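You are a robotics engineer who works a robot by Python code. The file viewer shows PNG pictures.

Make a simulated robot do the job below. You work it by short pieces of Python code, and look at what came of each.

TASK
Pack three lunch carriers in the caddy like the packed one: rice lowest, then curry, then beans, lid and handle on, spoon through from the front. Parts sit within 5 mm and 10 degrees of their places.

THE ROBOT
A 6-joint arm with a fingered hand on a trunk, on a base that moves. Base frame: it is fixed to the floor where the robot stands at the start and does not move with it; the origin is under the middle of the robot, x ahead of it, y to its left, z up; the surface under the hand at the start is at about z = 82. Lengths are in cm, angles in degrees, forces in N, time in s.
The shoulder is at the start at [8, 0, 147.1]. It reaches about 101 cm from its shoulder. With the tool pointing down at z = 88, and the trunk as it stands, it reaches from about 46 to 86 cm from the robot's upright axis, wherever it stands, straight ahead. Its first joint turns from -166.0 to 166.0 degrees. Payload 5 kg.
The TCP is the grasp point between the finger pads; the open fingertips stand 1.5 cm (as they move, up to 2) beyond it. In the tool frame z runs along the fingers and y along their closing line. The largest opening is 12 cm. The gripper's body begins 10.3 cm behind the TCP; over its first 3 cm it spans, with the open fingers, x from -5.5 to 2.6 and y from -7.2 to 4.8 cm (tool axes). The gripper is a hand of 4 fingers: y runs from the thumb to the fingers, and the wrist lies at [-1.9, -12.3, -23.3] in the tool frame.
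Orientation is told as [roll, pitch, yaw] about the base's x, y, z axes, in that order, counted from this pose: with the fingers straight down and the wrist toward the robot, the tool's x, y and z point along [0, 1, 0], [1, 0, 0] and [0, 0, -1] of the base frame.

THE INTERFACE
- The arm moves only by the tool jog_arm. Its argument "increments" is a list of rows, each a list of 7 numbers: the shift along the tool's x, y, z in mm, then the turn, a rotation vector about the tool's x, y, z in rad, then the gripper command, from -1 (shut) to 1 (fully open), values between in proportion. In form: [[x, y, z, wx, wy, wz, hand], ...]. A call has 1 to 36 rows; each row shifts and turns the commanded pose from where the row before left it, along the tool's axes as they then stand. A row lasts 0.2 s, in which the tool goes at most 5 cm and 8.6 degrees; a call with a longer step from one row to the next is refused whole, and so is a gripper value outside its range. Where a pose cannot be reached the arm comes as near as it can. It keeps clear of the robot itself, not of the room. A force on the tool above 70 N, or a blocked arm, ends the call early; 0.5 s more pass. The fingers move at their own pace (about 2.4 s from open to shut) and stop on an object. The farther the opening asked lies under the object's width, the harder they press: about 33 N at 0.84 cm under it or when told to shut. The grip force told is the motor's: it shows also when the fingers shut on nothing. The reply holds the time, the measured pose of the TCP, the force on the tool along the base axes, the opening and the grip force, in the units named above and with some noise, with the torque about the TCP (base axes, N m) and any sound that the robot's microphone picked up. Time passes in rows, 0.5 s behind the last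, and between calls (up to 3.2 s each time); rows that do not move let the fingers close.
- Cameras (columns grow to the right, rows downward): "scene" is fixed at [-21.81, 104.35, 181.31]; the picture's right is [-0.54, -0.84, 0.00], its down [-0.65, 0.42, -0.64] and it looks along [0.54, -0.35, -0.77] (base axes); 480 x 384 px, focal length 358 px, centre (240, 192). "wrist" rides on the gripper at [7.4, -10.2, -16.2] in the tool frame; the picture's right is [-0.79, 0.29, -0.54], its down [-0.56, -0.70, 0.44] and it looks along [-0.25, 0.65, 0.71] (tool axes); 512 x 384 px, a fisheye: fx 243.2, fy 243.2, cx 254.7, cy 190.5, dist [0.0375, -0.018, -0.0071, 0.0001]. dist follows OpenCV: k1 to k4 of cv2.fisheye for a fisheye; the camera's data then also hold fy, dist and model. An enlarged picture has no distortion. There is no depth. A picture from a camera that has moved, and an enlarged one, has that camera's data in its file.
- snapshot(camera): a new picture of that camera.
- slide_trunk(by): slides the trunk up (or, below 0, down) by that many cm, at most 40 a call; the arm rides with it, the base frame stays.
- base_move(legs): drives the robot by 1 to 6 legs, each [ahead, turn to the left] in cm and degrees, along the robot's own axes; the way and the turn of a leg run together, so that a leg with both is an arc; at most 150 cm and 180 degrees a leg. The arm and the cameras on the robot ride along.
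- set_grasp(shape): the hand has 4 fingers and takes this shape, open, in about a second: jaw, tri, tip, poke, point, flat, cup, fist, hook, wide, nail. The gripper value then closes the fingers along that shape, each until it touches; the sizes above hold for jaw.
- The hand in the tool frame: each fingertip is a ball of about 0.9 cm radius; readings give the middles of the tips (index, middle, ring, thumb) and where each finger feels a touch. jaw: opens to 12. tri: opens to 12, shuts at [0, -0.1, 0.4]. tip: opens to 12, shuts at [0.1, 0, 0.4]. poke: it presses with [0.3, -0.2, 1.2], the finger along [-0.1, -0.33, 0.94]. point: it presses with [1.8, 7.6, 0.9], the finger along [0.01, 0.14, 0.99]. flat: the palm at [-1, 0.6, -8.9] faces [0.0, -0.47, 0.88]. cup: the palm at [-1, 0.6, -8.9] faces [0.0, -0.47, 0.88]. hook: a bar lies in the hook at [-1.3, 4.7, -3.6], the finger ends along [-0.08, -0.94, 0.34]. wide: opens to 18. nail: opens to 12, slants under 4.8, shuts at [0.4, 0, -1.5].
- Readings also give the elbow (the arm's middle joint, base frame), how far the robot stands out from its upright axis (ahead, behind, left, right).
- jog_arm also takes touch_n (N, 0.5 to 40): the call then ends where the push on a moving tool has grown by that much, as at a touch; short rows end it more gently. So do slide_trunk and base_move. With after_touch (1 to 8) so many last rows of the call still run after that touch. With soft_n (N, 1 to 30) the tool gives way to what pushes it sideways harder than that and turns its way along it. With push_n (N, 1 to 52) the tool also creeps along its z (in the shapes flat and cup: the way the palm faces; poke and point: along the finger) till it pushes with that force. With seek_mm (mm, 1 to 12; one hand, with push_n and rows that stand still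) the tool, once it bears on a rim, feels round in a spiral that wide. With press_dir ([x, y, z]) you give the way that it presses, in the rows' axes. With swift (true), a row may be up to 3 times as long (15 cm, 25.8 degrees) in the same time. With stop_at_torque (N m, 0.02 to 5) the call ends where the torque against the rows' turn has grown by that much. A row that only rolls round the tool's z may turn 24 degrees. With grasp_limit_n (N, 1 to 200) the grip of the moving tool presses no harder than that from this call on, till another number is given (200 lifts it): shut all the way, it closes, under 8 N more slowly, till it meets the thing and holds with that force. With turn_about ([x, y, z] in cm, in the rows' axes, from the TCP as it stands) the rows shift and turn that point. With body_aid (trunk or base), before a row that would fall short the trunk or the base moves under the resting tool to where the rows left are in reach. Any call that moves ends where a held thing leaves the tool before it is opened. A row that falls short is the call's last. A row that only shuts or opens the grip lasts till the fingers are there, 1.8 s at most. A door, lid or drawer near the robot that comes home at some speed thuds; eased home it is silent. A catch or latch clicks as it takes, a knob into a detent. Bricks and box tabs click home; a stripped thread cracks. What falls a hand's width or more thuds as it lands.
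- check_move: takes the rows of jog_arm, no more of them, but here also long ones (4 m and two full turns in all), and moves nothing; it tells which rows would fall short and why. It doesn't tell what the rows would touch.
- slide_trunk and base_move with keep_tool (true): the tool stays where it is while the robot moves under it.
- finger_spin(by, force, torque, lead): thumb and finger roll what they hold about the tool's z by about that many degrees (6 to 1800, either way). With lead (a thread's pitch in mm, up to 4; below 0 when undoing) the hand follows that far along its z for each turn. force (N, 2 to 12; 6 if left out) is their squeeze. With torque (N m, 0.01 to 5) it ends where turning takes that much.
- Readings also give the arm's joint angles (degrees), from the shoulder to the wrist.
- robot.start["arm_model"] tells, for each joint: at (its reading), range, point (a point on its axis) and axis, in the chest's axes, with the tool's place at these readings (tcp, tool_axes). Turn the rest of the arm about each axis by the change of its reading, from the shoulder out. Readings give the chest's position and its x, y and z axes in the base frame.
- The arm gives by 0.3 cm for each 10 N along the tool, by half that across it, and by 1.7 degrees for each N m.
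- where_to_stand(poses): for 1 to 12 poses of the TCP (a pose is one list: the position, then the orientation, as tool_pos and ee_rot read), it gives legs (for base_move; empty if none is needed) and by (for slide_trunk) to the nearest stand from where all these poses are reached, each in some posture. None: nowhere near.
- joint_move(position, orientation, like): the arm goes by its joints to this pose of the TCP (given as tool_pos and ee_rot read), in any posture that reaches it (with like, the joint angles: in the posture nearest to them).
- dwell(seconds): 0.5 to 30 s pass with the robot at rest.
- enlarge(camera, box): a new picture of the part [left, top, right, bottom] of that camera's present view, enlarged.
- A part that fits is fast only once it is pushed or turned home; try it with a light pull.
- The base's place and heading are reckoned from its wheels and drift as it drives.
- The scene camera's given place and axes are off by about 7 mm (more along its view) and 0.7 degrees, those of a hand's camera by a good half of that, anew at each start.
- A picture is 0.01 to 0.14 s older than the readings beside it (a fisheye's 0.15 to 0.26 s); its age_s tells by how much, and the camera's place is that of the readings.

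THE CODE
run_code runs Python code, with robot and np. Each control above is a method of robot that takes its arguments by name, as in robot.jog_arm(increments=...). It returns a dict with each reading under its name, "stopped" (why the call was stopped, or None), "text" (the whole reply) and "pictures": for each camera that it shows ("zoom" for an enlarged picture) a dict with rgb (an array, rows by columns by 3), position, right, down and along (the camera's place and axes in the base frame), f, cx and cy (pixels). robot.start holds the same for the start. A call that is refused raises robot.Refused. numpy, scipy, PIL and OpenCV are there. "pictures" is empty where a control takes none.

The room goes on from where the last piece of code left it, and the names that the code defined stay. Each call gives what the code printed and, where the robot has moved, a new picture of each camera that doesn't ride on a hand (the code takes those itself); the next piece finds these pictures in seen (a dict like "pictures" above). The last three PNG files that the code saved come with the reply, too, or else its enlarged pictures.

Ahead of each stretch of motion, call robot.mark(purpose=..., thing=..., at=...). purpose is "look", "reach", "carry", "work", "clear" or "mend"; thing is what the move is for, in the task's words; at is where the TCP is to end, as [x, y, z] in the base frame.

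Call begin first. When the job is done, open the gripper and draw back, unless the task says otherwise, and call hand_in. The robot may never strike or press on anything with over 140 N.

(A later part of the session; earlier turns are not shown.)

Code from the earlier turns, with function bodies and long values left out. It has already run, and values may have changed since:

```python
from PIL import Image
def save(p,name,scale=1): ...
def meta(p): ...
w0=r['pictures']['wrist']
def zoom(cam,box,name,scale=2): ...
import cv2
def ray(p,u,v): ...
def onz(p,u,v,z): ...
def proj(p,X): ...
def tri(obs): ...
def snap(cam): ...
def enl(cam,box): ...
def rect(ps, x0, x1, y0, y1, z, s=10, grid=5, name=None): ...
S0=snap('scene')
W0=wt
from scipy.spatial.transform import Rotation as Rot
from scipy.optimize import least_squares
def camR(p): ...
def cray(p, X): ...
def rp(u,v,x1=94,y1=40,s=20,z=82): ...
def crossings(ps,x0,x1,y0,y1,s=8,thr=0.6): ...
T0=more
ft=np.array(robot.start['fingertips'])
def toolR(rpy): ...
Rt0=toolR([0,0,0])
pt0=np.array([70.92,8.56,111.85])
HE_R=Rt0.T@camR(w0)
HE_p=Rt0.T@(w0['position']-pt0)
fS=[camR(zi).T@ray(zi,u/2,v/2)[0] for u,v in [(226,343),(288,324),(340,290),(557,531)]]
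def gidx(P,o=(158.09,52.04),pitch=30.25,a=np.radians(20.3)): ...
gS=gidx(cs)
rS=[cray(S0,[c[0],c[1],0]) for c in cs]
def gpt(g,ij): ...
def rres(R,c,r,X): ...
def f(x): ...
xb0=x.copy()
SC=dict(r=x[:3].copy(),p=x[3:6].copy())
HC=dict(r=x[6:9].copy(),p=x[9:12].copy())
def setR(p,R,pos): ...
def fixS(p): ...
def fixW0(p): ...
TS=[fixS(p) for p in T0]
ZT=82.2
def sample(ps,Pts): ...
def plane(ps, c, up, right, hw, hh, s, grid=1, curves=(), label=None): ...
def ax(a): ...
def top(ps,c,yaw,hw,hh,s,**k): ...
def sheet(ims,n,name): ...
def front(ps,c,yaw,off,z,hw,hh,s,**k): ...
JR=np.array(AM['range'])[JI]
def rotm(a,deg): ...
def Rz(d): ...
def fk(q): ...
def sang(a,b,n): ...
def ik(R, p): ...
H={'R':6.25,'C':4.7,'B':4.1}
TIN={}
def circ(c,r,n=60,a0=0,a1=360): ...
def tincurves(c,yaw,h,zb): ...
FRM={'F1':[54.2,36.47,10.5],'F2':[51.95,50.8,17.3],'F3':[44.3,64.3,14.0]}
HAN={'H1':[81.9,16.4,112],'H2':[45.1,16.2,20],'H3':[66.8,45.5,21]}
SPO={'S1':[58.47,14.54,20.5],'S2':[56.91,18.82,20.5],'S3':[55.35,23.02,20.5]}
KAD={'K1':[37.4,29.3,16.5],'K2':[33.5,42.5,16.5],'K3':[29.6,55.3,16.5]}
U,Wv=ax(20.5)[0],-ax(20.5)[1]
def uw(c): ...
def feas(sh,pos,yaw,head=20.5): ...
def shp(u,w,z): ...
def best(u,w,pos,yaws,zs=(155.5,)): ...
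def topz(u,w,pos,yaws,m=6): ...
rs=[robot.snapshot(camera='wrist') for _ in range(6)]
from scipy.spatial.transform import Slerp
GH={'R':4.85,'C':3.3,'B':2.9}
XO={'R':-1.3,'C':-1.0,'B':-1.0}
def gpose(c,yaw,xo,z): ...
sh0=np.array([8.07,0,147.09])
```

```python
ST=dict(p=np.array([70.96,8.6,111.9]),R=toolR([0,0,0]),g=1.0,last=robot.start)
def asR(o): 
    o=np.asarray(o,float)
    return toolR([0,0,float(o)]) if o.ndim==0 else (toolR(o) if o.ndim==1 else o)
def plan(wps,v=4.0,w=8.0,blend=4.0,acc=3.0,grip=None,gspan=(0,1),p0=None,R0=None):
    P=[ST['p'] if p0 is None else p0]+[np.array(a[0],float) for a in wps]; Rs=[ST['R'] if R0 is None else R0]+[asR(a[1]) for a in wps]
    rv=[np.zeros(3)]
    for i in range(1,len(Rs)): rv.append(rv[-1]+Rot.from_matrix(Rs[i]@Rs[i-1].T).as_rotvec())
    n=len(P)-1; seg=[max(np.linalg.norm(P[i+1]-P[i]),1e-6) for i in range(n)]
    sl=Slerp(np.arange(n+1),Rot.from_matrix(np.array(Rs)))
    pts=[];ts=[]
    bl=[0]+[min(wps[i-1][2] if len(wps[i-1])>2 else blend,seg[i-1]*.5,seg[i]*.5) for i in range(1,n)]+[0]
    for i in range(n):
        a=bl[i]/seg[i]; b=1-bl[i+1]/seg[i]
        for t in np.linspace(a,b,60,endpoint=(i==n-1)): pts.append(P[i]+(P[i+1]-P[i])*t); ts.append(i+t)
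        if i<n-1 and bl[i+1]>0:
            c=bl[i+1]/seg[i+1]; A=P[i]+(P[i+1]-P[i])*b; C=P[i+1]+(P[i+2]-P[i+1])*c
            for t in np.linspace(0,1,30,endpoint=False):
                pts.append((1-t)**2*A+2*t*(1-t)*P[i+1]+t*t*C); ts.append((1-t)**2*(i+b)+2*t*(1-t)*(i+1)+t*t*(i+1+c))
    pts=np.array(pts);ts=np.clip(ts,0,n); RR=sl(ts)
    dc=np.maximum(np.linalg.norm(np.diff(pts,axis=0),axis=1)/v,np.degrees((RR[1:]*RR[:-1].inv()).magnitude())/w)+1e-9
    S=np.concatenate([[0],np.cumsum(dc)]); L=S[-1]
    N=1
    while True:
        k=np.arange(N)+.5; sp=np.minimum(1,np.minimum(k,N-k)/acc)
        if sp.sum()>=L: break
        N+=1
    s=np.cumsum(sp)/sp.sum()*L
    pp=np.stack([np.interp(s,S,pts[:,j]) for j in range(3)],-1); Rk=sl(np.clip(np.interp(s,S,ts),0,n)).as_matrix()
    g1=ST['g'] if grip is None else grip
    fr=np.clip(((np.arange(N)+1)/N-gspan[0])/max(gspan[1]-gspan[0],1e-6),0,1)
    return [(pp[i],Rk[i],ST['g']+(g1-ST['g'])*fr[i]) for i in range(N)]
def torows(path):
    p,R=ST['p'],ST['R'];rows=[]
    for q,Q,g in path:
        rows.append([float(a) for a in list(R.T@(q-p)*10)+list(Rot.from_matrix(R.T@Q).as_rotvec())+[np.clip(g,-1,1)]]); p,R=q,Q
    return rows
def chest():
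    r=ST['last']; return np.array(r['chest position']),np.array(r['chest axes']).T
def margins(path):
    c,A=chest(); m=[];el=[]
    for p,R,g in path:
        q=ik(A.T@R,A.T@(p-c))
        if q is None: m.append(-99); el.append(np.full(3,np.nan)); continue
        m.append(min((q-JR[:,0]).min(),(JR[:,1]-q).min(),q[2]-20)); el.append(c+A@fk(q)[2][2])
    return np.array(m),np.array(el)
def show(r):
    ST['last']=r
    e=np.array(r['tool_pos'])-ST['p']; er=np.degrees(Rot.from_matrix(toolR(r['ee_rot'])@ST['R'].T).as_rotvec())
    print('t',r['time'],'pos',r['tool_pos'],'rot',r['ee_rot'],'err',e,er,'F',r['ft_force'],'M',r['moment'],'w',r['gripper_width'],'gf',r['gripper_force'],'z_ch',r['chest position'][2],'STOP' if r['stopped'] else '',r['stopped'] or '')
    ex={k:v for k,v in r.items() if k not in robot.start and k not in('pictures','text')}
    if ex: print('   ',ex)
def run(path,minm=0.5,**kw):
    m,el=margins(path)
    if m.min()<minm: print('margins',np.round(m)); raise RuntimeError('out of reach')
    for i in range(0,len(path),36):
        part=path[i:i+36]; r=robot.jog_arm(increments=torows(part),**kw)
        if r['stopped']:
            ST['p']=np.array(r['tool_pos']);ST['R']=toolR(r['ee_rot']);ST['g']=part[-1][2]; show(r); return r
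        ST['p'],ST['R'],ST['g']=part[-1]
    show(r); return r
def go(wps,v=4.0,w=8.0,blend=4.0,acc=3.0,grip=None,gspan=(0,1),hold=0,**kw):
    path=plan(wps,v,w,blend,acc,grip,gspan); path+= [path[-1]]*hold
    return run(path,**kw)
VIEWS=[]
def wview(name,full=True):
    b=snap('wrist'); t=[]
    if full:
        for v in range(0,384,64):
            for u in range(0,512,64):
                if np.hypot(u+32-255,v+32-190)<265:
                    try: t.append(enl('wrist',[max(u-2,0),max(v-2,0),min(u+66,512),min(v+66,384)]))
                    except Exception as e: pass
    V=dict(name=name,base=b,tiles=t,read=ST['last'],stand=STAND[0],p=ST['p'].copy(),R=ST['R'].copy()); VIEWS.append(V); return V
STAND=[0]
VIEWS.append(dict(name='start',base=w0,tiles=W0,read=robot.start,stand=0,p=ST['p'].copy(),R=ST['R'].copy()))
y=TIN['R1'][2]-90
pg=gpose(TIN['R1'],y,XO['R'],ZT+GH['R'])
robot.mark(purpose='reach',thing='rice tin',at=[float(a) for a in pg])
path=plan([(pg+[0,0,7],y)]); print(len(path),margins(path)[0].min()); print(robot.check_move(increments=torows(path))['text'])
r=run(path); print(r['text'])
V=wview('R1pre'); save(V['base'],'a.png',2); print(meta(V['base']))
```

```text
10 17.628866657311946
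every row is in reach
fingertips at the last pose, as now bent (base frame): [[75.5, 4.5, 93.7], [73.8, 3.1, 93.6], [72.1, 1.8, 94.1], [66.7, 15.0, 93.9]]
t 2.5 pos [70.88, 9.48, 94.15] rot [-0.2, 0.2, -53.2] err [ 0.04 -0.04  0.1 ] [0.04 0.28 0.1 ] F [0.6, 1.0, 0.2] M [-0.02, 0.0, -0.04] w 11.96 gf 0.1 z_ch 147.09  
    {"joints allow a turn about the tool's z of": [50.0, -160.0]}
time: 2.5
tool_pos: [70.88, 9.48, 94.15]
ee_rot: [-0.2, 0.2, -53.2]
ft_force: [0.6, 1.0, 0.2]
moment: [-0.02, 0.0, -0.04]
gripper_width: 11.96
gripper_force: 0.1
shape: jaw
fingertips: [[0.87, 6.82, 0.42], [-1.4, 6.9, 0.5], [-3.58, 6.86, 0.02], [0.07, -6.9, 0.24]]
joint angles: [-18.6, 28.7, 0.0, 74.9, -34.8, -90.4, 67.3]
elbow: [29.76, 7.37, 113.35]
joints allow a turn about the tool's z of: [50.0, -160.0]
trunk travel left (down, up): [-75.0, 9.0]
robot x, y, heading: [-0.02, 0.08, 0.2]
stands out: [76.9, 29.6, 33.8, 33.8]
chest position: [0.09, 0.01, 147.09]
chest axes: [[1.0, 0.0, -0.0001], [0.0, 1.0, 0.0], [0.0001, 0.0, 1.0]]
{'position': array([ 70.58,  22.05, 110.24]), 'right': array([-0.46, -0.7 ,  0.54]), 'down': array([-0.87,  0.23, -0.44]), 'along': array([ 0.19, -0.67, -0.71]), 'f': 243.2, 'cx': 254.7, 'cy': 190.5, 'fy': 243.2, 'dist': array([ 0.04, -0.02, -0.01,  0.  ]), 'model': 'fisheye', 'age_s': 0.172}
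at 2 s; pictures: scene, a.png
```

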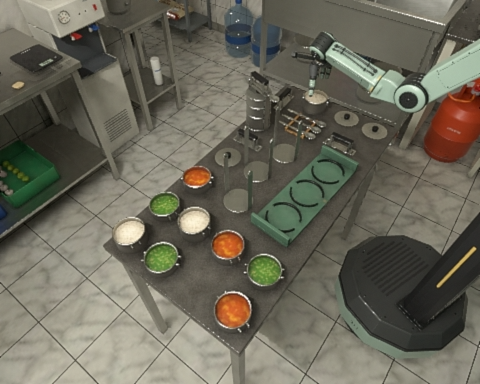

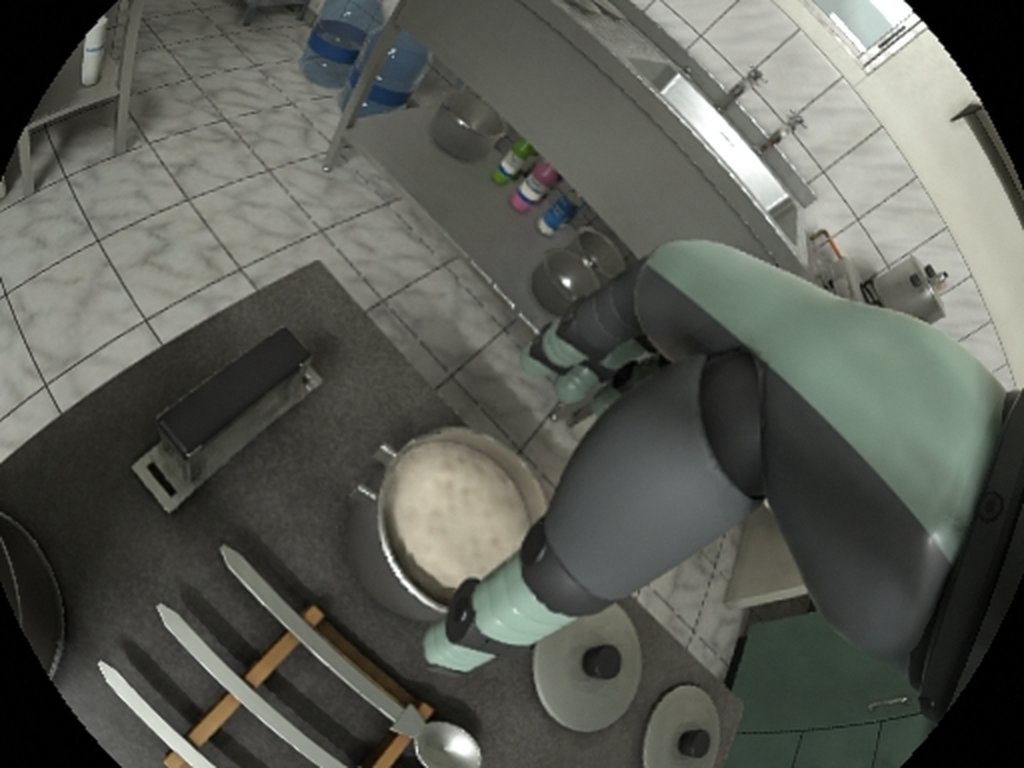

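```python
def hp(im,a=1.0,b=5.0):
    g=np.log(im.astype(np.float32).mean(-1)+8); return cv2.GaussianBlur(g,(0,0),a)-cv2.GaussianBlur(g,(0,0),b)
RS=12; RX0,RX1,RY0,RY1=-2,94,-14,114
def gridpts(x0,x1,y0,y1,z,s):
    xs=x1-(np.arange(int((x1-x0)*s))+.5)/s; ys=y1-(np.arange(int((y1-y0)*s))+.5)/s
    X,Y=np.meshgrid(xs,ys,indexing='ij'); return np.stack([X,Y,np.full(X.shape,z)],-1)
def fastsample(ps,Pts):
    # like sample, with one projection for all tiles of a view
    if isinstance(ps,dict): ps=[ps]
    sh=Pts.shape[:-1]; Pf=Pts.reshape(-1,3); c=((Pf-ps[0]['position'])@camR(ps[0])).astype(np.float32)
    out=np.zeros((len(Pf),3),np.float32); zc=np.maximum(c[:,2],1e-3); a=c[:,0]/zc; b=c[:,1]/zc
    for p in ps:
        h,w=p['rgb'].shape[:2]
        if p.get('model')=='fisheye': uv=proj(p,Pf); u,v=uv[:,0],uv[:,1]
        else: u=p['cx']+p['f']*a; v=p['cy']+p['f']*b
        idx=np.nonzero((u>1)&(u<w-1)&(v>1)&(v<h-1)&(c[:,2]>0))[0]
        if not len(idx): continue
        n=len(idx); pad=(-n)%1000
        mu=np.concatenate([u[idx],np.zeros(pad)]).astype(np.float32).reshape(-1,1000); mv=np.concatenate([v[idx],np.zeros(pad)]).astype(np.float32).reshape(-1,1000)
        im=np.asarray(p['rgb']).astype(np.uint8)
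        out[idx]=cv2.remap(im,mu-.5,mv-.5,cv2.INTER_CUBIC,borderMode=cv2.BORDER_REPLICATE).reshape(-1,3)[:n]
    return out.reshape(sh+(3,))
sample=fastsample
def ortho(ps,z,ss=2):
    im=sample(ps,gridpts(RX0,RX1,RY0,RY1,z,RS*ss)); return cv2.resize(im,None,fx=1/ss,fy=1/ss,interpolation=cv2.INTER_AREA)
BASE={0:np.zeros(3)}  # per stand: x,y,deg from odometry frame to world
def wpose(b,stand,hc=None,bs=None):
    hc=hc or HC; bs=BASE[stand] if bs is None else bs
    Rn=camR(b); R=Rn@Rot.from_rotvec(hc['r']).as_matrix(); p=b['position']+Rn@(HE_R.T@hc['p'])
    A=Rz(bs[2]); return A@R,A@(p-PIV)+PIV+[bs[0],bs[1],0]
PIV=np.array([55.,45,0])
HE_p0=np.array([7.4,-10.2,-16.2]); HC['p']=HC['p']+HE_p-(Rt0.T@(w0['position']-pt0))*0-HE_p+np.array([0,0,0.])
def wpics(V):
    R,p=wpose(V['base'],V['stand']); return [setR(q,R,p) for q in [V['base']]+V['tiles']]
REFcam=TS[0]; REFz=ZT; REF=ortho(TS,ZT); REFh=hp(REF)
def ontable(X):
    a=uw(X); return 34.5<a[0]<86.5 and -23<a[1]<83
def match(V,n=24,srch=10,step=20,thr=.45):
    ps=wpics(V); im=ortho(ps,REFz); h=hp(im); out=[]
    for v in range(n+srch,h.shape[0]-n-srch,step):
        for u in range(n+srch,h.shape[1]-n-srch,step):
            X=np.array([RX1-v/RS,RY1-u/RS,REFz])
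            if not ontable(X): continue
            t=h[v-n:v+n,u-n:u+n]
            if im[v-n:v+n,u-n:u+n].min()<5 or np.abs(t).max()>.16: continue
            rr=REFh[v-n-srch:v+n+srch,u-n-srch:u+n+srch]
            m=cv2.matchTemplate(rr,t,cv2.TM_CCOEFF_NORMED); _,mx,_,(a,b)=cv2.minMaxLoc(m)
            if mx<thr or not(0<a<2*srch and 0<b<2*srch): continue
            if np.abs(rr[b:b+2*n,a:a+2*n]).max()>.14: continue
            da=.5*(m[b,a-1]-m[b,a+1])/(m[b,a-1]-2*m[b,a]+m[b,a+1]); db=.5*(m[b-1,a]-m[b+1,a])/(m[b-1,a]-2*m[b,a]+m[b+1,a])
            Xs=X-np.array([(b+db-srch)/RS,(a+da-srch)/RS,0])
            out.append((cray(ps[0],X),cray(REFcam,Xs),X,Xs,mx))
    V['m']=out; return out
import time
for V in VIEWS:
    t=time.time(); m=match(V); d=np.array([a[3]-a[2] for a in m]); print(V['name'],len(m),np.median(d,0),d.std(0),np.mean([a[4] for a in m]),time.time()-t)
    print([ (np.round(a[2][:2]).tolist(),np.round((a[3]-a[2])[:2],2).tolist()) for a in m[::6]])
Image.fromarray(np.clip(128+np.concatenate([REFh[:700,900:],hp(ortho(wpics(VIEWS[1]),ZT))[:700,900:]],1)*1500,0,255).astype(np.uint8)).save('a.png')
zk=zoom('scene',[290,20,370,110],'zk.png')
```

```text
start 16 [-0.01  0.02  0.  ] [0.01 0.01 0.  ] 0.8212242815643549 4.26631760597229
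[([66.0, 36.0], [-0.01, 0.01]), ([51.0, 28.0], [0.0, 0.01]), ([44.0, 6.0], [-0.01, 0.02])]
R1pre 9 [-0.06 -0.1   0.  ] [0.03 0.04 0.  ] 0.8672048648198446 5.005335569381714
[([78.0, 11.0], [-0.07, -0.01]), ([38.0, 3.0], [-0.05, -0.09])]
at 2 s; pictures: a.png, zk.png
```

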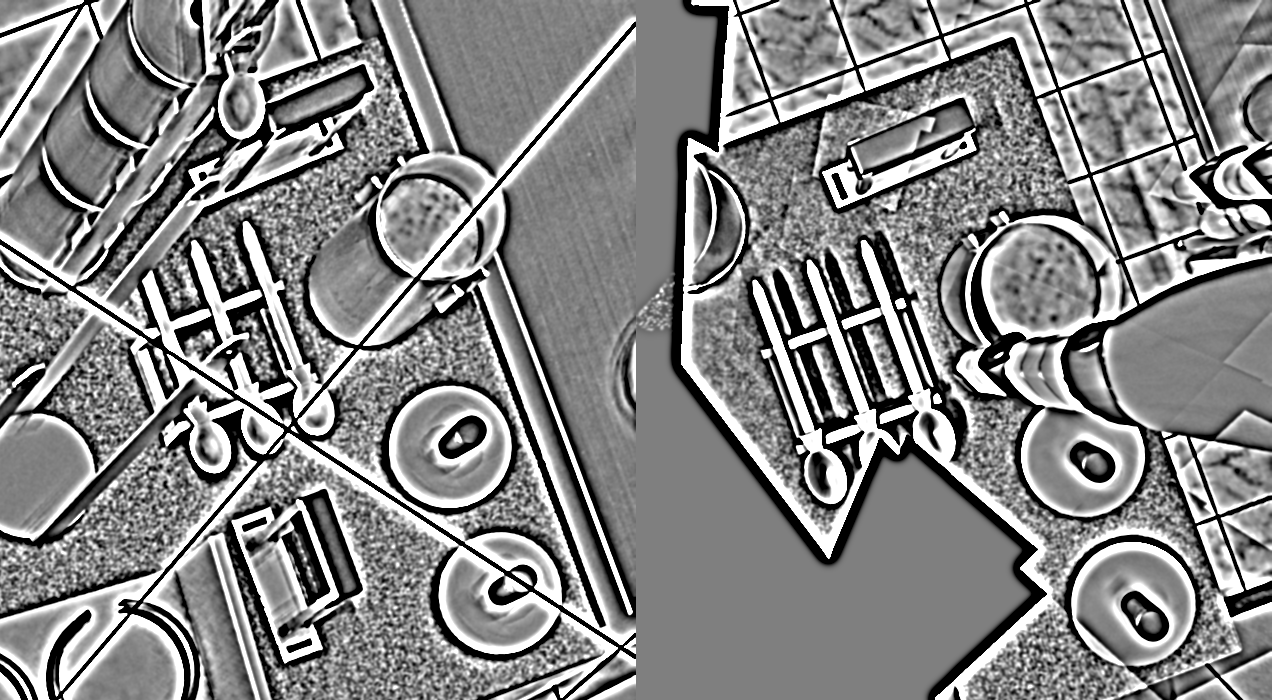

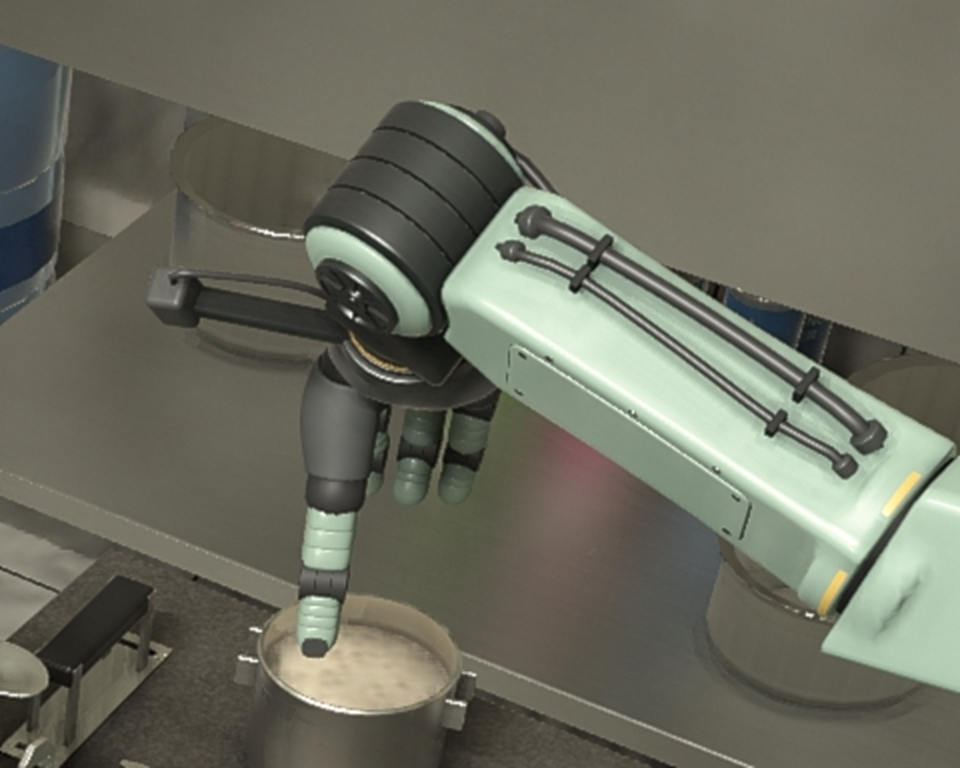

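```python
def fastsample(ps,Pts):
    if isinstance(ps,dict): ps=[ps]
    sh=Pts.shape[:-1]; Pf=Pts.reshape(-1,3); c=((Pf-ps[0]['position'])@camR(ps[0])).astype(np.float32)
    out=np.zeros((len(Pf),3),np.float32); zc=np.maximum(c[:,2],1e-3); a=c[:,0]/zc; b=c[:,1]/zc; fr=c[:,2]>0
    for p in ps:
        h,w=p['rgb'].shape[:2]
        if p.get('model')=='fisheye':
            r=np.hypot(c[:,0],c[:,1])+1e-9;th=np.arctan2(r,c[:,2]);k=p['dist'];t2=th*th
            td=th*(1+t2*(k[0]+t2*(k[1]+t2*(k[2]+t2*k[3]))))/r; u=p['cx']+p['f']*td*c[:,0]; v=p['cy']+p['fy']*td*c[:,1]
        else: u=p['cx']+p['f']*a; v=p['cy']+p['f']*b
        idx=np.nonzero((u>-.5)&(u<w+.5)&(v>-.5)&(v<h+.5)&fr)[0]
        if not len(idx): continue
        n=len(idx); pad=(-n)%1000
        mu=np.concatenate([u[idx],np.zeros(pad)]).astype(np.float32).reshape(-1,1000); mv=np.concatenate([v[idx],np.zeros(pad)]).astype(np.float32).reshape(-1,1000)
        out[idx]=cv2.remap(np.asarray(p['rgb']).astype(np.uint8),mu-.5,mv-.5,cv2.INTER_CUBIC,borderMode=cv2.BORDER_REPLICATE).reshape(-1,3)[:n]
    return out.reshape(sh+(3,))
sample=fastsample
def hpm(im):
    h=hp(im,.9,3.5); bad=(np.abs(h)>.11)|(im.min(-1)<4)
    bad=cv2.dilate(bad.astype(np.uint8),np.ones((5,5),np.uint8))>0
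    h[bad]=0; return h,bad
REF=ortho(TS,REFz); REFh,REFb=hpm(REF)
def match(V,n=16,srch=8,step=20,thr=.55):
    ps=wpics(V); h,bad=hpm(ortho(ps,REFz)); out=[]
    for v in range(n+srch,h.shape[0]-n-srch,step):
        for u in range(n+srch,h.shape[1]-n-srch,step):
            X=np.array([RX1-v/RS,RY1-u/RS,REFz])
            if not ontable(X) or bad[v-n:v+n,u-n:u+n].mean()>.1: continue
            t=h[v-n:v+n,u-n:u+n]; rr=REFh[v-n-srch:v+n+srch,u-n-srch:u+n+srch]
            m=cv2.matchTemplate(rr,t,cv2.TM_CCOEFF_NORMED); _,mx,_,(a,b)=cv2.minMaxLoc(m)
            if mx<thr or not(0<a<2*srch and 0<b<2*srch): continue
            if REFb[v-n-srch+b:v+n-srch+b,u-n-srch+a:u+n-srch+a].mean()>.15: continue
            cu=m[b,a-1]-2*m[b,a]+m[b,a+1]; cv_=m[b-1,a]-2*m[b,a]+m[b+1,a]
            if max(m[b+i,a+j] for i,j in((1,1),(1,-1),(-1,1),(-1,-1)))>mx-.03 or cu>-.08 or cv_>-.08: continue
            da=.5*(m[b,a-1]-m[b,a+1])/cu; db=.5*(m[b-1,a]-m[b+1,a])/cv_
            Xs=X-np.array([(b+db-srch)/RS,(a+da-srch)/RS,0])
            out.append((cray(ps[0],X),cray(REFcam,Xs),X,Xs,mx))
    V['m']=out; return out
GRID=xb0[12:16].copy()
def floorpts(V):
    ps=wpics(V); s=5; c=ps[0]['position']; x0,x1,y0,y1=c[0]-150,c[0]+150,c[1]-150,c[1]+150
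    im=cv2.resize(sample(ps,gridpts(x0,x1,y0,y1,0.,s*2)),None,fx=.5,fy=.5,interpolation=cv2.INTER_AREA).mean(-1)
    n=int(3.5*s); yy,xx=np.mgrid[-n:n+1,-n:n+1]; a=-GRID[2]
    d1=xx*np.cos(a)+yy*np.sin(a); d2=-xx*np.sin(a)+yy*np.cos(a)
    t=-np.maximum(np.exp(-d1**2/(2*(0.25*s)**2)),np.exp(-d2**2/(2*(0.25*s)**2))).astype(np.float32)
    m=cv2.matchTemplate(im,t,cv2.TM_CCOEFF_NORMED); out=[]
    while True:
        _,mx,_,(u,v)=cv2.minMaxLoc(m)
        if mx<.82: break
        if 0<u<m.shape[1]-1 and 0<v<m.shape[0]-1:
            du=.5*(m[v,u-1]-m[v,u+1])/(m[v,u-1]-2*m[v,u]+m[v,u+1]); dv=.5*(m[v-1,u]-m[v+1,u])/(m[v-1,u]-2*m[v,u]+m[v+1,u])
            X=np.array([x1-(v+dv+n+.5)/s,y1-(u+du+n+.5)/s,0]); ij=gidx(X[None],GRID[:2],GRID[3],GRID[2])[0]
            if np.linalg.norm(gpt(GRID,ij)-X)<7: out.append((cray(ps[0],X),ij))
        cv2.circle(m,(u,v),10*s,0,-1)
    V['fl']=out; return out
def unit(d): return d/np.linalg.norm(d,axis=-1,keepdims=True)
def gpts(g,IJ):
    IJ=np.array(IJ);a=g[2]; return np.stack([g[0]+g[3]*(IJ[:,0]*np.cos(a)-IJ[:,1]*np.sin(a)),g[1]+g[3]*(IJ[:,0]*np.sin(a)+IJ[:,1]*np.cos(a)),0*IJ[:,0]],-1)
def BA(views,sp=.04,sr=.06,verbose=True):
    global ZT,GRID,TS
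    stands=sorted(set(V['stand'] for V in views)-{0}); ns=len(stands); nv=len(views)
    D=[(np.array([a[0] for a in V['m']]).reshape(-1,3),np.array([a[1] for a in V['m']]).reshape(-1,3),np.array([a[0] for a in V['fl']]).reshape(-1,3),np.array([a[1] for a in V['fl']]).reshape(-1,2)) for V in views]
    rSa=np.array(rS); R0s=camR(S0)
    def f(x):
        Rs=R0s@Rot.from_rotvec(x[:3]).as_matrix(); ps=S0['position']+x[3:6]; hc=dict(r=x[6:9],p=x[9:12]); g=x[12:16]; zt=x[16]
        r=[x[:3]/np.radians(.7),x[3:6]/.8,x[6:9]/np.radians(.4),x[9:12]/.35,[(zt-82)/1.0]]
        r.append((unit((gpts(g,gS)-ps)@Rs)-rSa).ravel()/3e-4)
        for q,Xk in zip(fS,P_ft): r.append(rres(Rs,ps,q,Xk)/2e-3)
        for i,(V,(mw,ms,fw,fij)) in enumerate(zip(views,D)):
            bs=np.zeros(3) if V['stand']==0 else x[17+3*stands.index(V['stand']):][:3]
            R,p=wpose(V['base'],V['stand'],hc,bs); e=x[17+3*ns+6*i:][:6]; R=Rot.from_rotvec(e[:3]).as_matrix()@R; p=p+e[3:]
            r+= [e[:3]/np.radians(sr),e[3:]/sp]
            if len(mw):
                d=ms@Rs.T; X=ps+d*((zt-ps[2])/d[:,2])[:,None]; d=mw@R.T; Y=p+d*((zt-p[2])/d[:,2])[:,None]
                r.append((X-Y)[:,:2].ravel()/(.02*max(1,np.sqrt(len(mw)/25))))
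            if len(fw): r.append((unit((gpts(g,fij)-p)@R)-fw).ravel()/6e-4)
        return np.concatenate(r)
    x0=np.concatenate([SC['r'],SC['p'],HC['r'],HC['p'],GRID,[ZT]]+[BASE[s] for s in stands]+[np.zeros(6*nv)])
    s=least_squares(f,x0,loss='soft_l1',x_scale='jac'); x=s.x
    SC.update(r=x[:3].copy(),p=x[3:6].copy()); HC.update(r=x[6:9].copy(),p=x[9:12].copy()); GRID=x[12:16].copy(); ZT=x[16]
    for i,st in enumerate(stands): BASE[st]=x[17+3*i:20+3*i].copy()
    for i,V in enumerate(views): V['e']=x[17+3*ns+6*i:][:6].copy()
    TS=[fixS(p) for p in T0]
    if verbose:
        sd=np.sqrt(np.diag(np.linalg.inv(s.jac.T@s.jac)))
        print('scene',np.degrees(x[:3]),x[3:6],'hand',np.degrees(x[6:9]),x[9:12],'+-',np.degrees(sd[6:9]),sd[9:12],'grid',x[12:16],'ZT %.3f +-%.3f'%(ZT,sd[16]),'rms',np.sqrt(np.mean(s.fun**2)),BASE)
        for V in views: print('  ',V['name'],len(V['m']),len(V['fl']),np.degrees(V['e'][:3]),V['e'][3:])
P_ft=np.array([70.95,8.6,111.9])+ft@np.array([[0,1,0],[1,0,0],[0,0,-1]])
for V in VIEWS: match(V); floorpts(V)
BA(VIEWS)
v=TIN['R1']
sheet([top(ps,[v[0],v[1],ZT+H['R']],v[2],7.5,7.5,40,curves=tincurves(v,v[2],H['R'],ZT)) for ps in (wpics(VIEWS[0]),wpics(VIEWS[1]),TS)],3,'a.png')
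```

```text
scene [-0.17 -0.67  0.05] [-0.08  0.2  -0.28] hand [-0.3  -0.32 -0.08] [-0.02  0.2   0.22] +- [0.15 0.13 0.2 ] [0.08 0.07 0.16] grid [158.59  55.29   0.36  30.07] ZT 82.174 +-0.113 rms 4.126460431478 {0: array([0., 0., 0.])}
   start 97 17 [-0.06  0.03 -0.08] [ 0.01  0.   -0.04]
   R1pre 51 17 [ 0.01 -0.07  0.08] [-0.01  0.    0.03]
at 2 s; pictures: a.png
```

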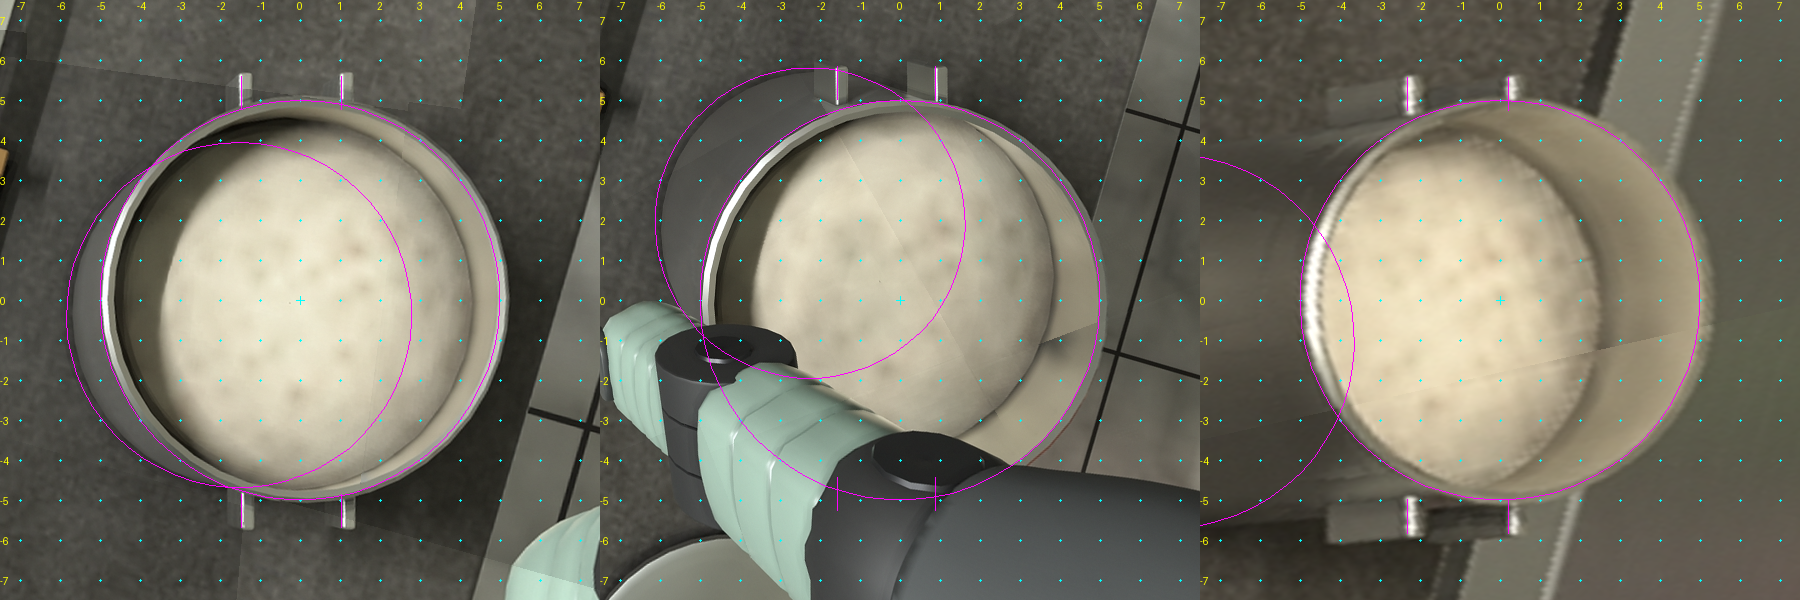

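```python
H['R']=6.3; TIN['R1'][:2]=[69.88,8.64]
pg=gpose(TIN['R1'],y,XO['R'],ZT+GH['R'])
go([(pg,y)],v=2.5)
def grip(g,n=1,**kw):
    return run([(ST['p'],ST['R'],g)]*n,**kw)
r=grip(-1,2,grasp_limit_n=20); print(r['text'])
V=wview('R1held'); save(V['base'],'a.png',2)
v=TIN['R1']
def scene_tiles(X,rad=12):
    # enlarged scene pictures around a point
    uv=proj(TS[0]|dict(f=S0['f'],cx=S0['cx'],cy=S0['cy']),X)[0]; d=np.linalg.norm(np.array(X)-S0['position']); k=rad/d*358
    nu=int(np.ceil(2*k/80)); nv=int(np.ceil(2*k/64)); out=[]
    for i in range(nu):
        for j in range(nv):
            u0=np.clip(uv[0]-40*nu+80*i,0,400); v0=np.clip(uv[1]-32*nv+64*j,0,320)
            out.append(fixS(enl('scene',[u0,v0,u0+80,v0+64])))
    return out
sheet([top(ps,[v[0],v[1],ZT+H['R']],v[2],7.5,7.5,40,curves=tincurves(v,v[2],H['R'],ZT)) for ps in (wpics(V),scene_tiles([v[0],v[1],87]))],3,'b.png')
```

```text
t 4.1 pos [71.1, 9.09, 88.08] rot [-0.4, -2.7, -53.6] err [ 0.18 -0.33  1.06] [-2.41 -1.29 -0.31] F [-1.4, -2.2, 14.6] M [-1.2, -0.44, -0.19] w 11.97 gf 0.1 z_ch 147.18  
    {'touch': [[0.78, 6.97, 0.92], [-0.88, 7.32, 1.47], [-3.54, 8.18, 0.5], None], "joints allow a turn about the tool's z of": [40.0, -140.0]}
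t 9.8 pos [71.27, 9.18, 88.52] rot [-0.4, -3.0, -53.1] err [ 0.35 -0.24  1.5 ] [-2.64 -1.48  0.19] F [3.1, 1.0, 26.4] M [-1.55, -0.28, 0.15] w 7.94 gf 0.0 z_ch 147.19  
    {'mean force': [1.5, -1.81, 23.05], 'touch': [None, [-0.91, 1.28, 1.48], [-3.23, 6.43, 0.71], None], "joints allow a turn about the tool's z of": [40.0, -140.0]}
time: 9.8
tool_pos: [71.27, 9.18, 88.52]
ee_rot: [-0.4, -3.0, -53.1]
ft_force: [3.1, 1.0, 26.4]
mean force: [1.5, -1.81, 23.05]
moment: [-1.55, -0.28, 0.15]
gripper_width: 7.94
gripper_force: 0.0
shape: jaw
fingertips: [[0.81, 5.34, 0.48], [-1.34, 1.42, 0.53], [-3.33, 6.12, -0.17], [-0.04, -6.67, 0.29]]
touch: [-, [-0.91, 1.28, 1.48], [-3.23, 6.43, 0.71], -]
joint angles: [-19.4, 29.1, 0.0, 63.7, -38.4, -81.4, 74.4]
elbow: [29.87, 7.58, 113.32]
joints allow a turn about the tool's z of: [40.0, -140.0]
trunk travel left (down, up): [-75.0, 9.0]
robot x, y, heading: [-0.02, 0.08, 0.2]
stands out: [77.2, 29.6, 33.8, 33.8]
chest position: [-0.36, 0.03, 147.19]
chest axes: [[1.0, 0.0001, 0.0025], [-0.0001, 1.0, 0.0], [-0.0025, 0.0, 1.0]]
at 12 s; pictures: scene, a.png, b.png
```

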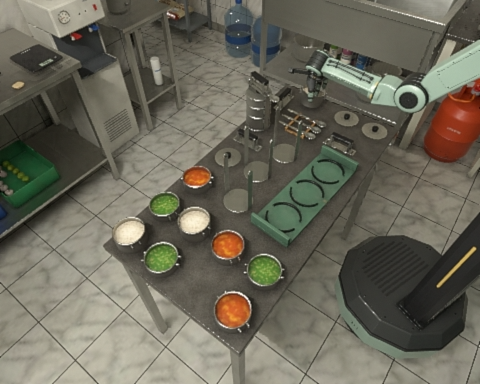

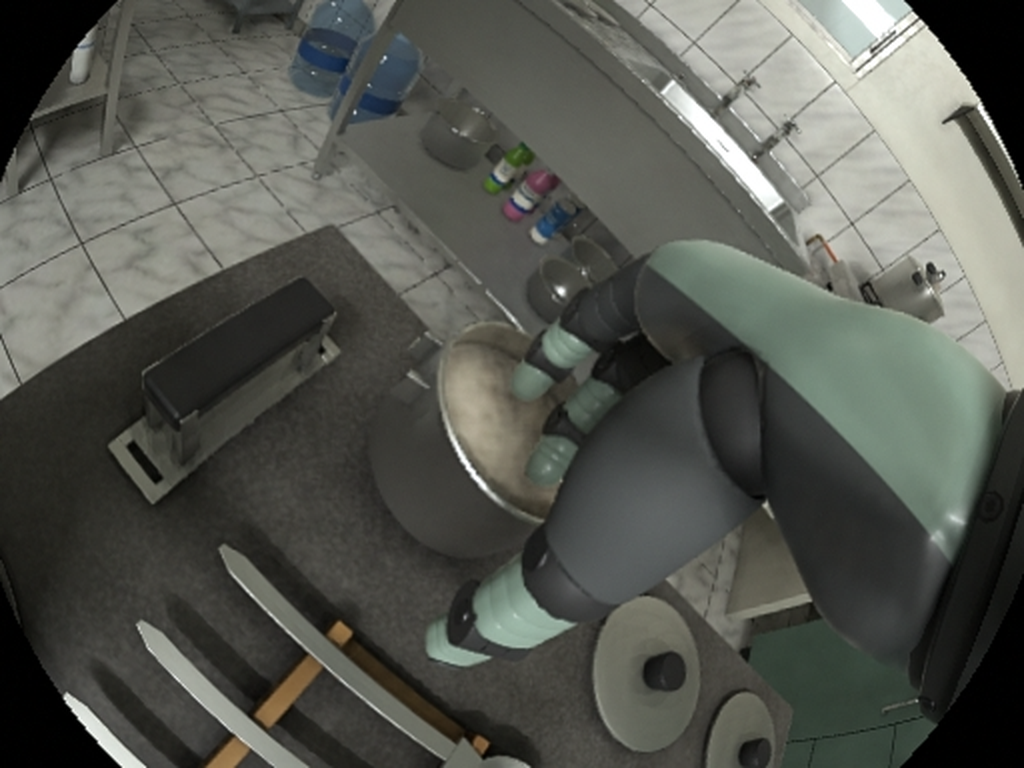

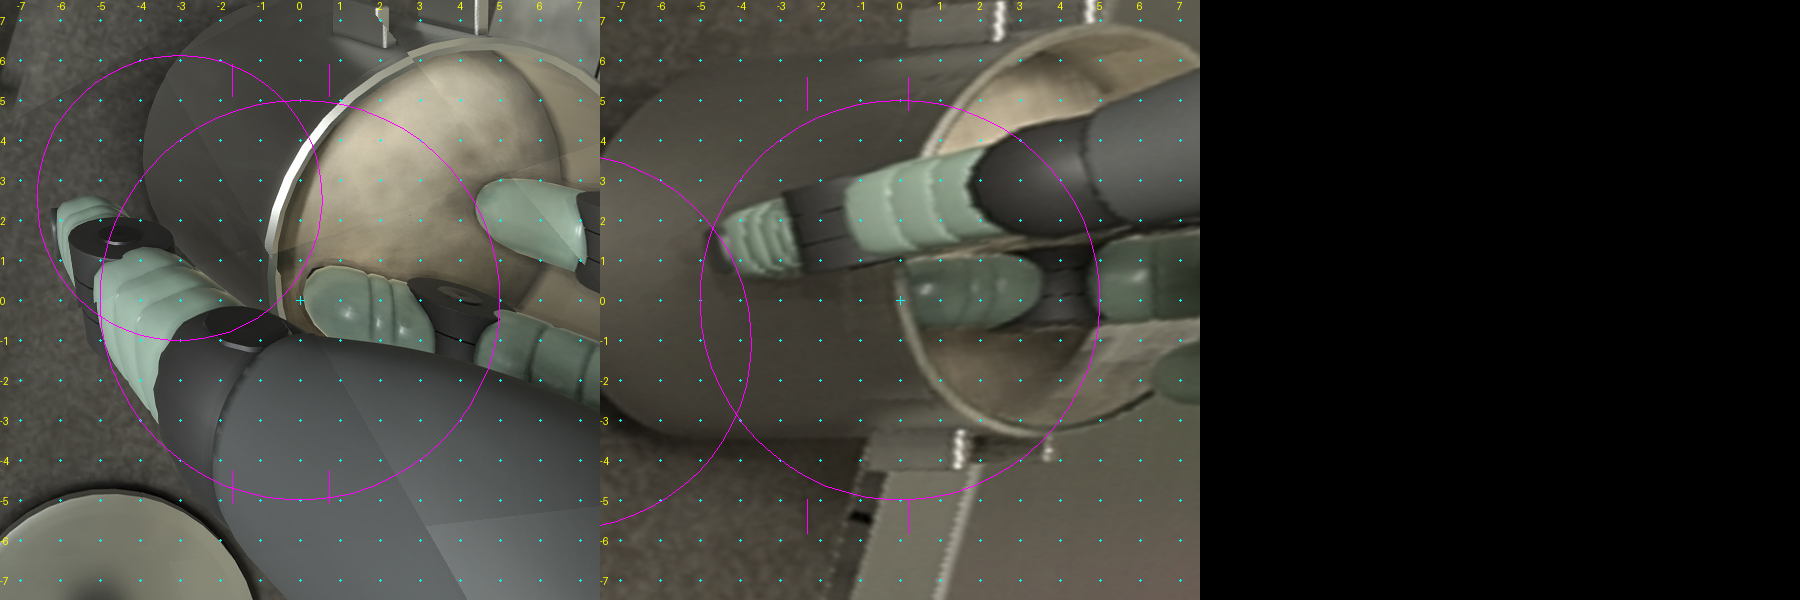

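```python
zk=zoom('scene',[290,65,360,121],'zk.png')
c=[73.6,6.4]
sheet([top(ps,[c[0],c[1],ZT+H['R']],36.7,8,8,40,curves=tincurves(c,36.7,H['R'],ZT)) for ps in (wpics(V),scene_tiles([c[0],c[1],87]))],2,'b.png')
ST0=dict(ST); ST['p']=VIEWS[1]['p']; 
print(np.array(torows(plan([(pg,y)],v=2.5))))
ST.update(ST0)
```

```text
[[ 0.    0.07  3.9   0.    0.    0.   -1.  ]
 [ 0.01  0.21 11.71  0.    0.    0.   -1.  ]
 [ 0.01  0.36 19.52  0.    0.    0.   -1.  ]
 [ 0.01  0.36 19.52  0.    0.    0.   -1.  ]
 [ 0.01  0.21 11.71  0.    0.    0.   -1.  ]
 [ 0.    0.07  3.9   0.    0.    0.   -1.  ]]
at 12 s; pictures: zk.png, b.png
```

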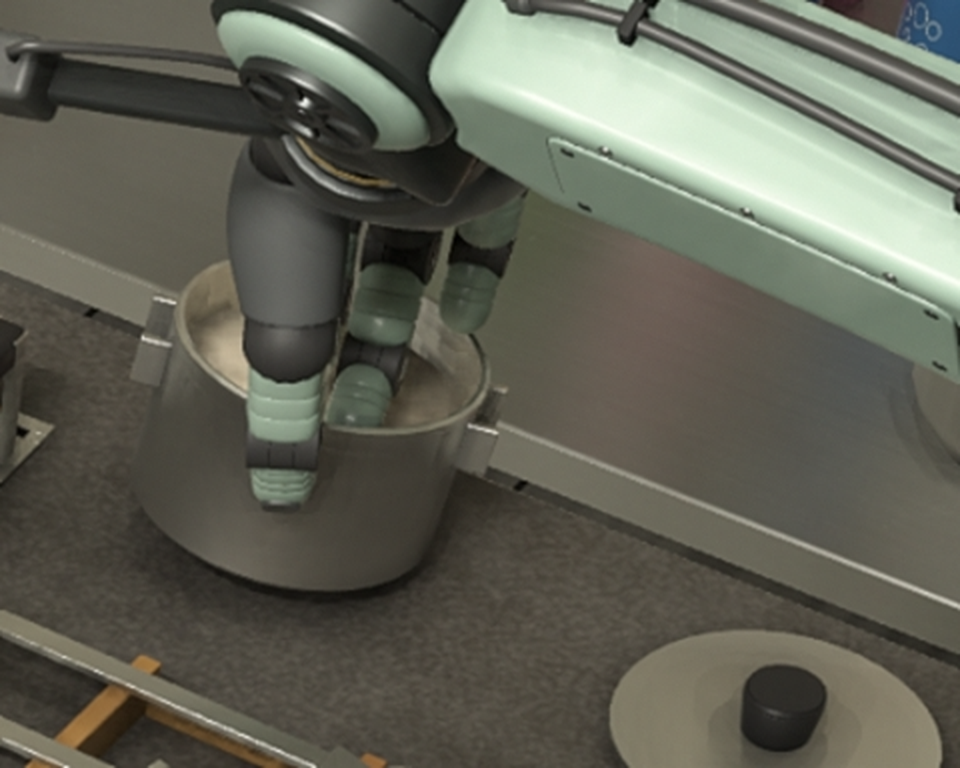

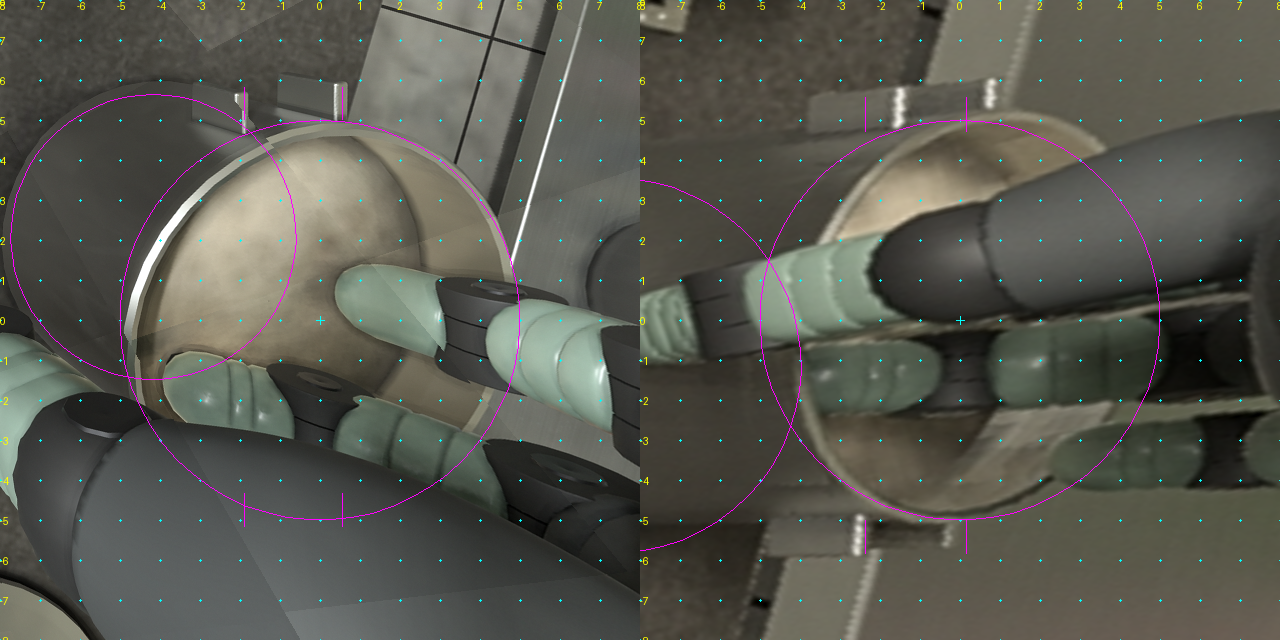

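```python
Rt=ST['R']; p0=ST['p'].copy()
p1=p0-Rt[:,1]*1.8+[0,0,3.2]; p2=p0-Rt[:,1]*0.5+[0,0,8]
robot.mark(purpose='mend',thing='rice tin',at=[float(a) for a in p2])
r=go([(p1,y),(p2,y)],v=1.0,blend=1.5,grip=1,gspan=(0.55,0.6),hold=3)
V=wview('R1pre2'); save(V['base'],'a.png',2)
c=[73.3,6.7]
sheet([top(ps,[c[0],c[1],ZT+H['R']],36.7,8,8,40,curves=tincurves(c,36.7,H['R'],ZT)) for ps in (wpics(V),scene_tiles([c[0],c[1],87]))],2,'b.png')
print(r['fingertips'])
```

```text
t 15.1 pos [70.71, 9.84, 95.02] rot [0.0, 0.0, -53.4] err [ 0.09  0.02 -0.  ] [ 0.   0.  -0.1] F [-0.6, -0.5, 0.3] M [0.0, 0.02, 0.01] w 11.43 gf 0.0 z_ch 147.0  
    {'mean force': [0.1, 0.04, 0.15], "joints allow a turn about the tool's z of": [60.0, -160.0]}
[[0.81, 6.56, 0.58], [-1.51, 6.96, 0.58], [-3.6, 6.79, 0.04], [0.03, -6.91, 0.16]]
at 15 s; pictures: scene, a.png, b.png
```

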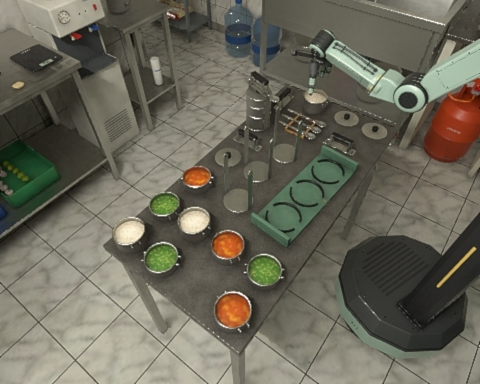

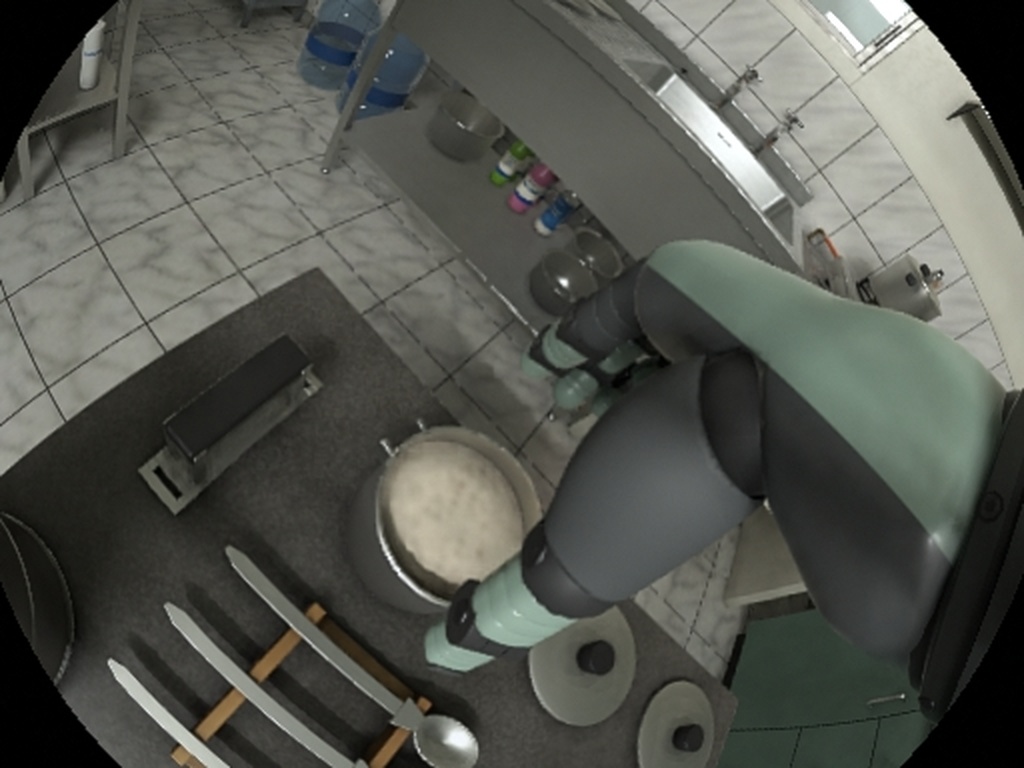

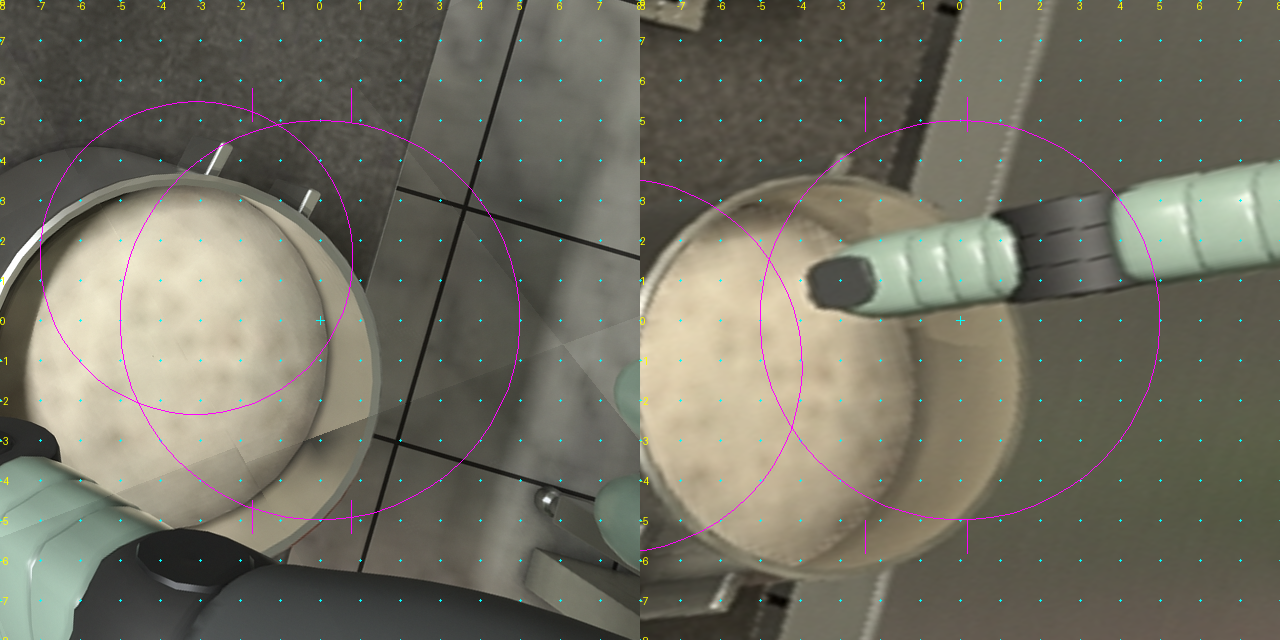

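```python
TIN['R1']=[70.07,8.69,8.5]; v=TIN['R1']
match(V); floorpts(V); BA([VIEWS[0],VIEWS[1],V])
st=scene_tiles([v[0],v[1],87])
sheet([top(ps,[v[0],v[1],ZT+H['R']],v[2],7.5,7.5,50,curves=tincurves(v,v[2],H['R'],ZT)) for ps in (wpics(V),st)],2,'b.png')
```

```text
scene [-0.17 -0.7   0.03] [-0.08  0.18 -0.33] hand [-0.33 -0.28 -0.09] [0.04 0.23 0.27] +- [0.15 0.12 0.19] [0.09 0.09 0.16] grid [158.58  55.39   0.36  30.06] ZT 82.165 +-0.110 rms 5.866900473862191 {0: array([0., 0., 0.])}
   start 97 17 [-0.03  0.02 -0.03] [ 0.    0.   -0.01]
   R1pre 51 17 [ 0.04 -0.11  0.13] [-0.06  0.05  0.07]
   R1pre2 53 20 [-0.04  0.03 -0.03] [ 0.04 -0.06 -0.03]
at 15 s; pictures: b.png
```

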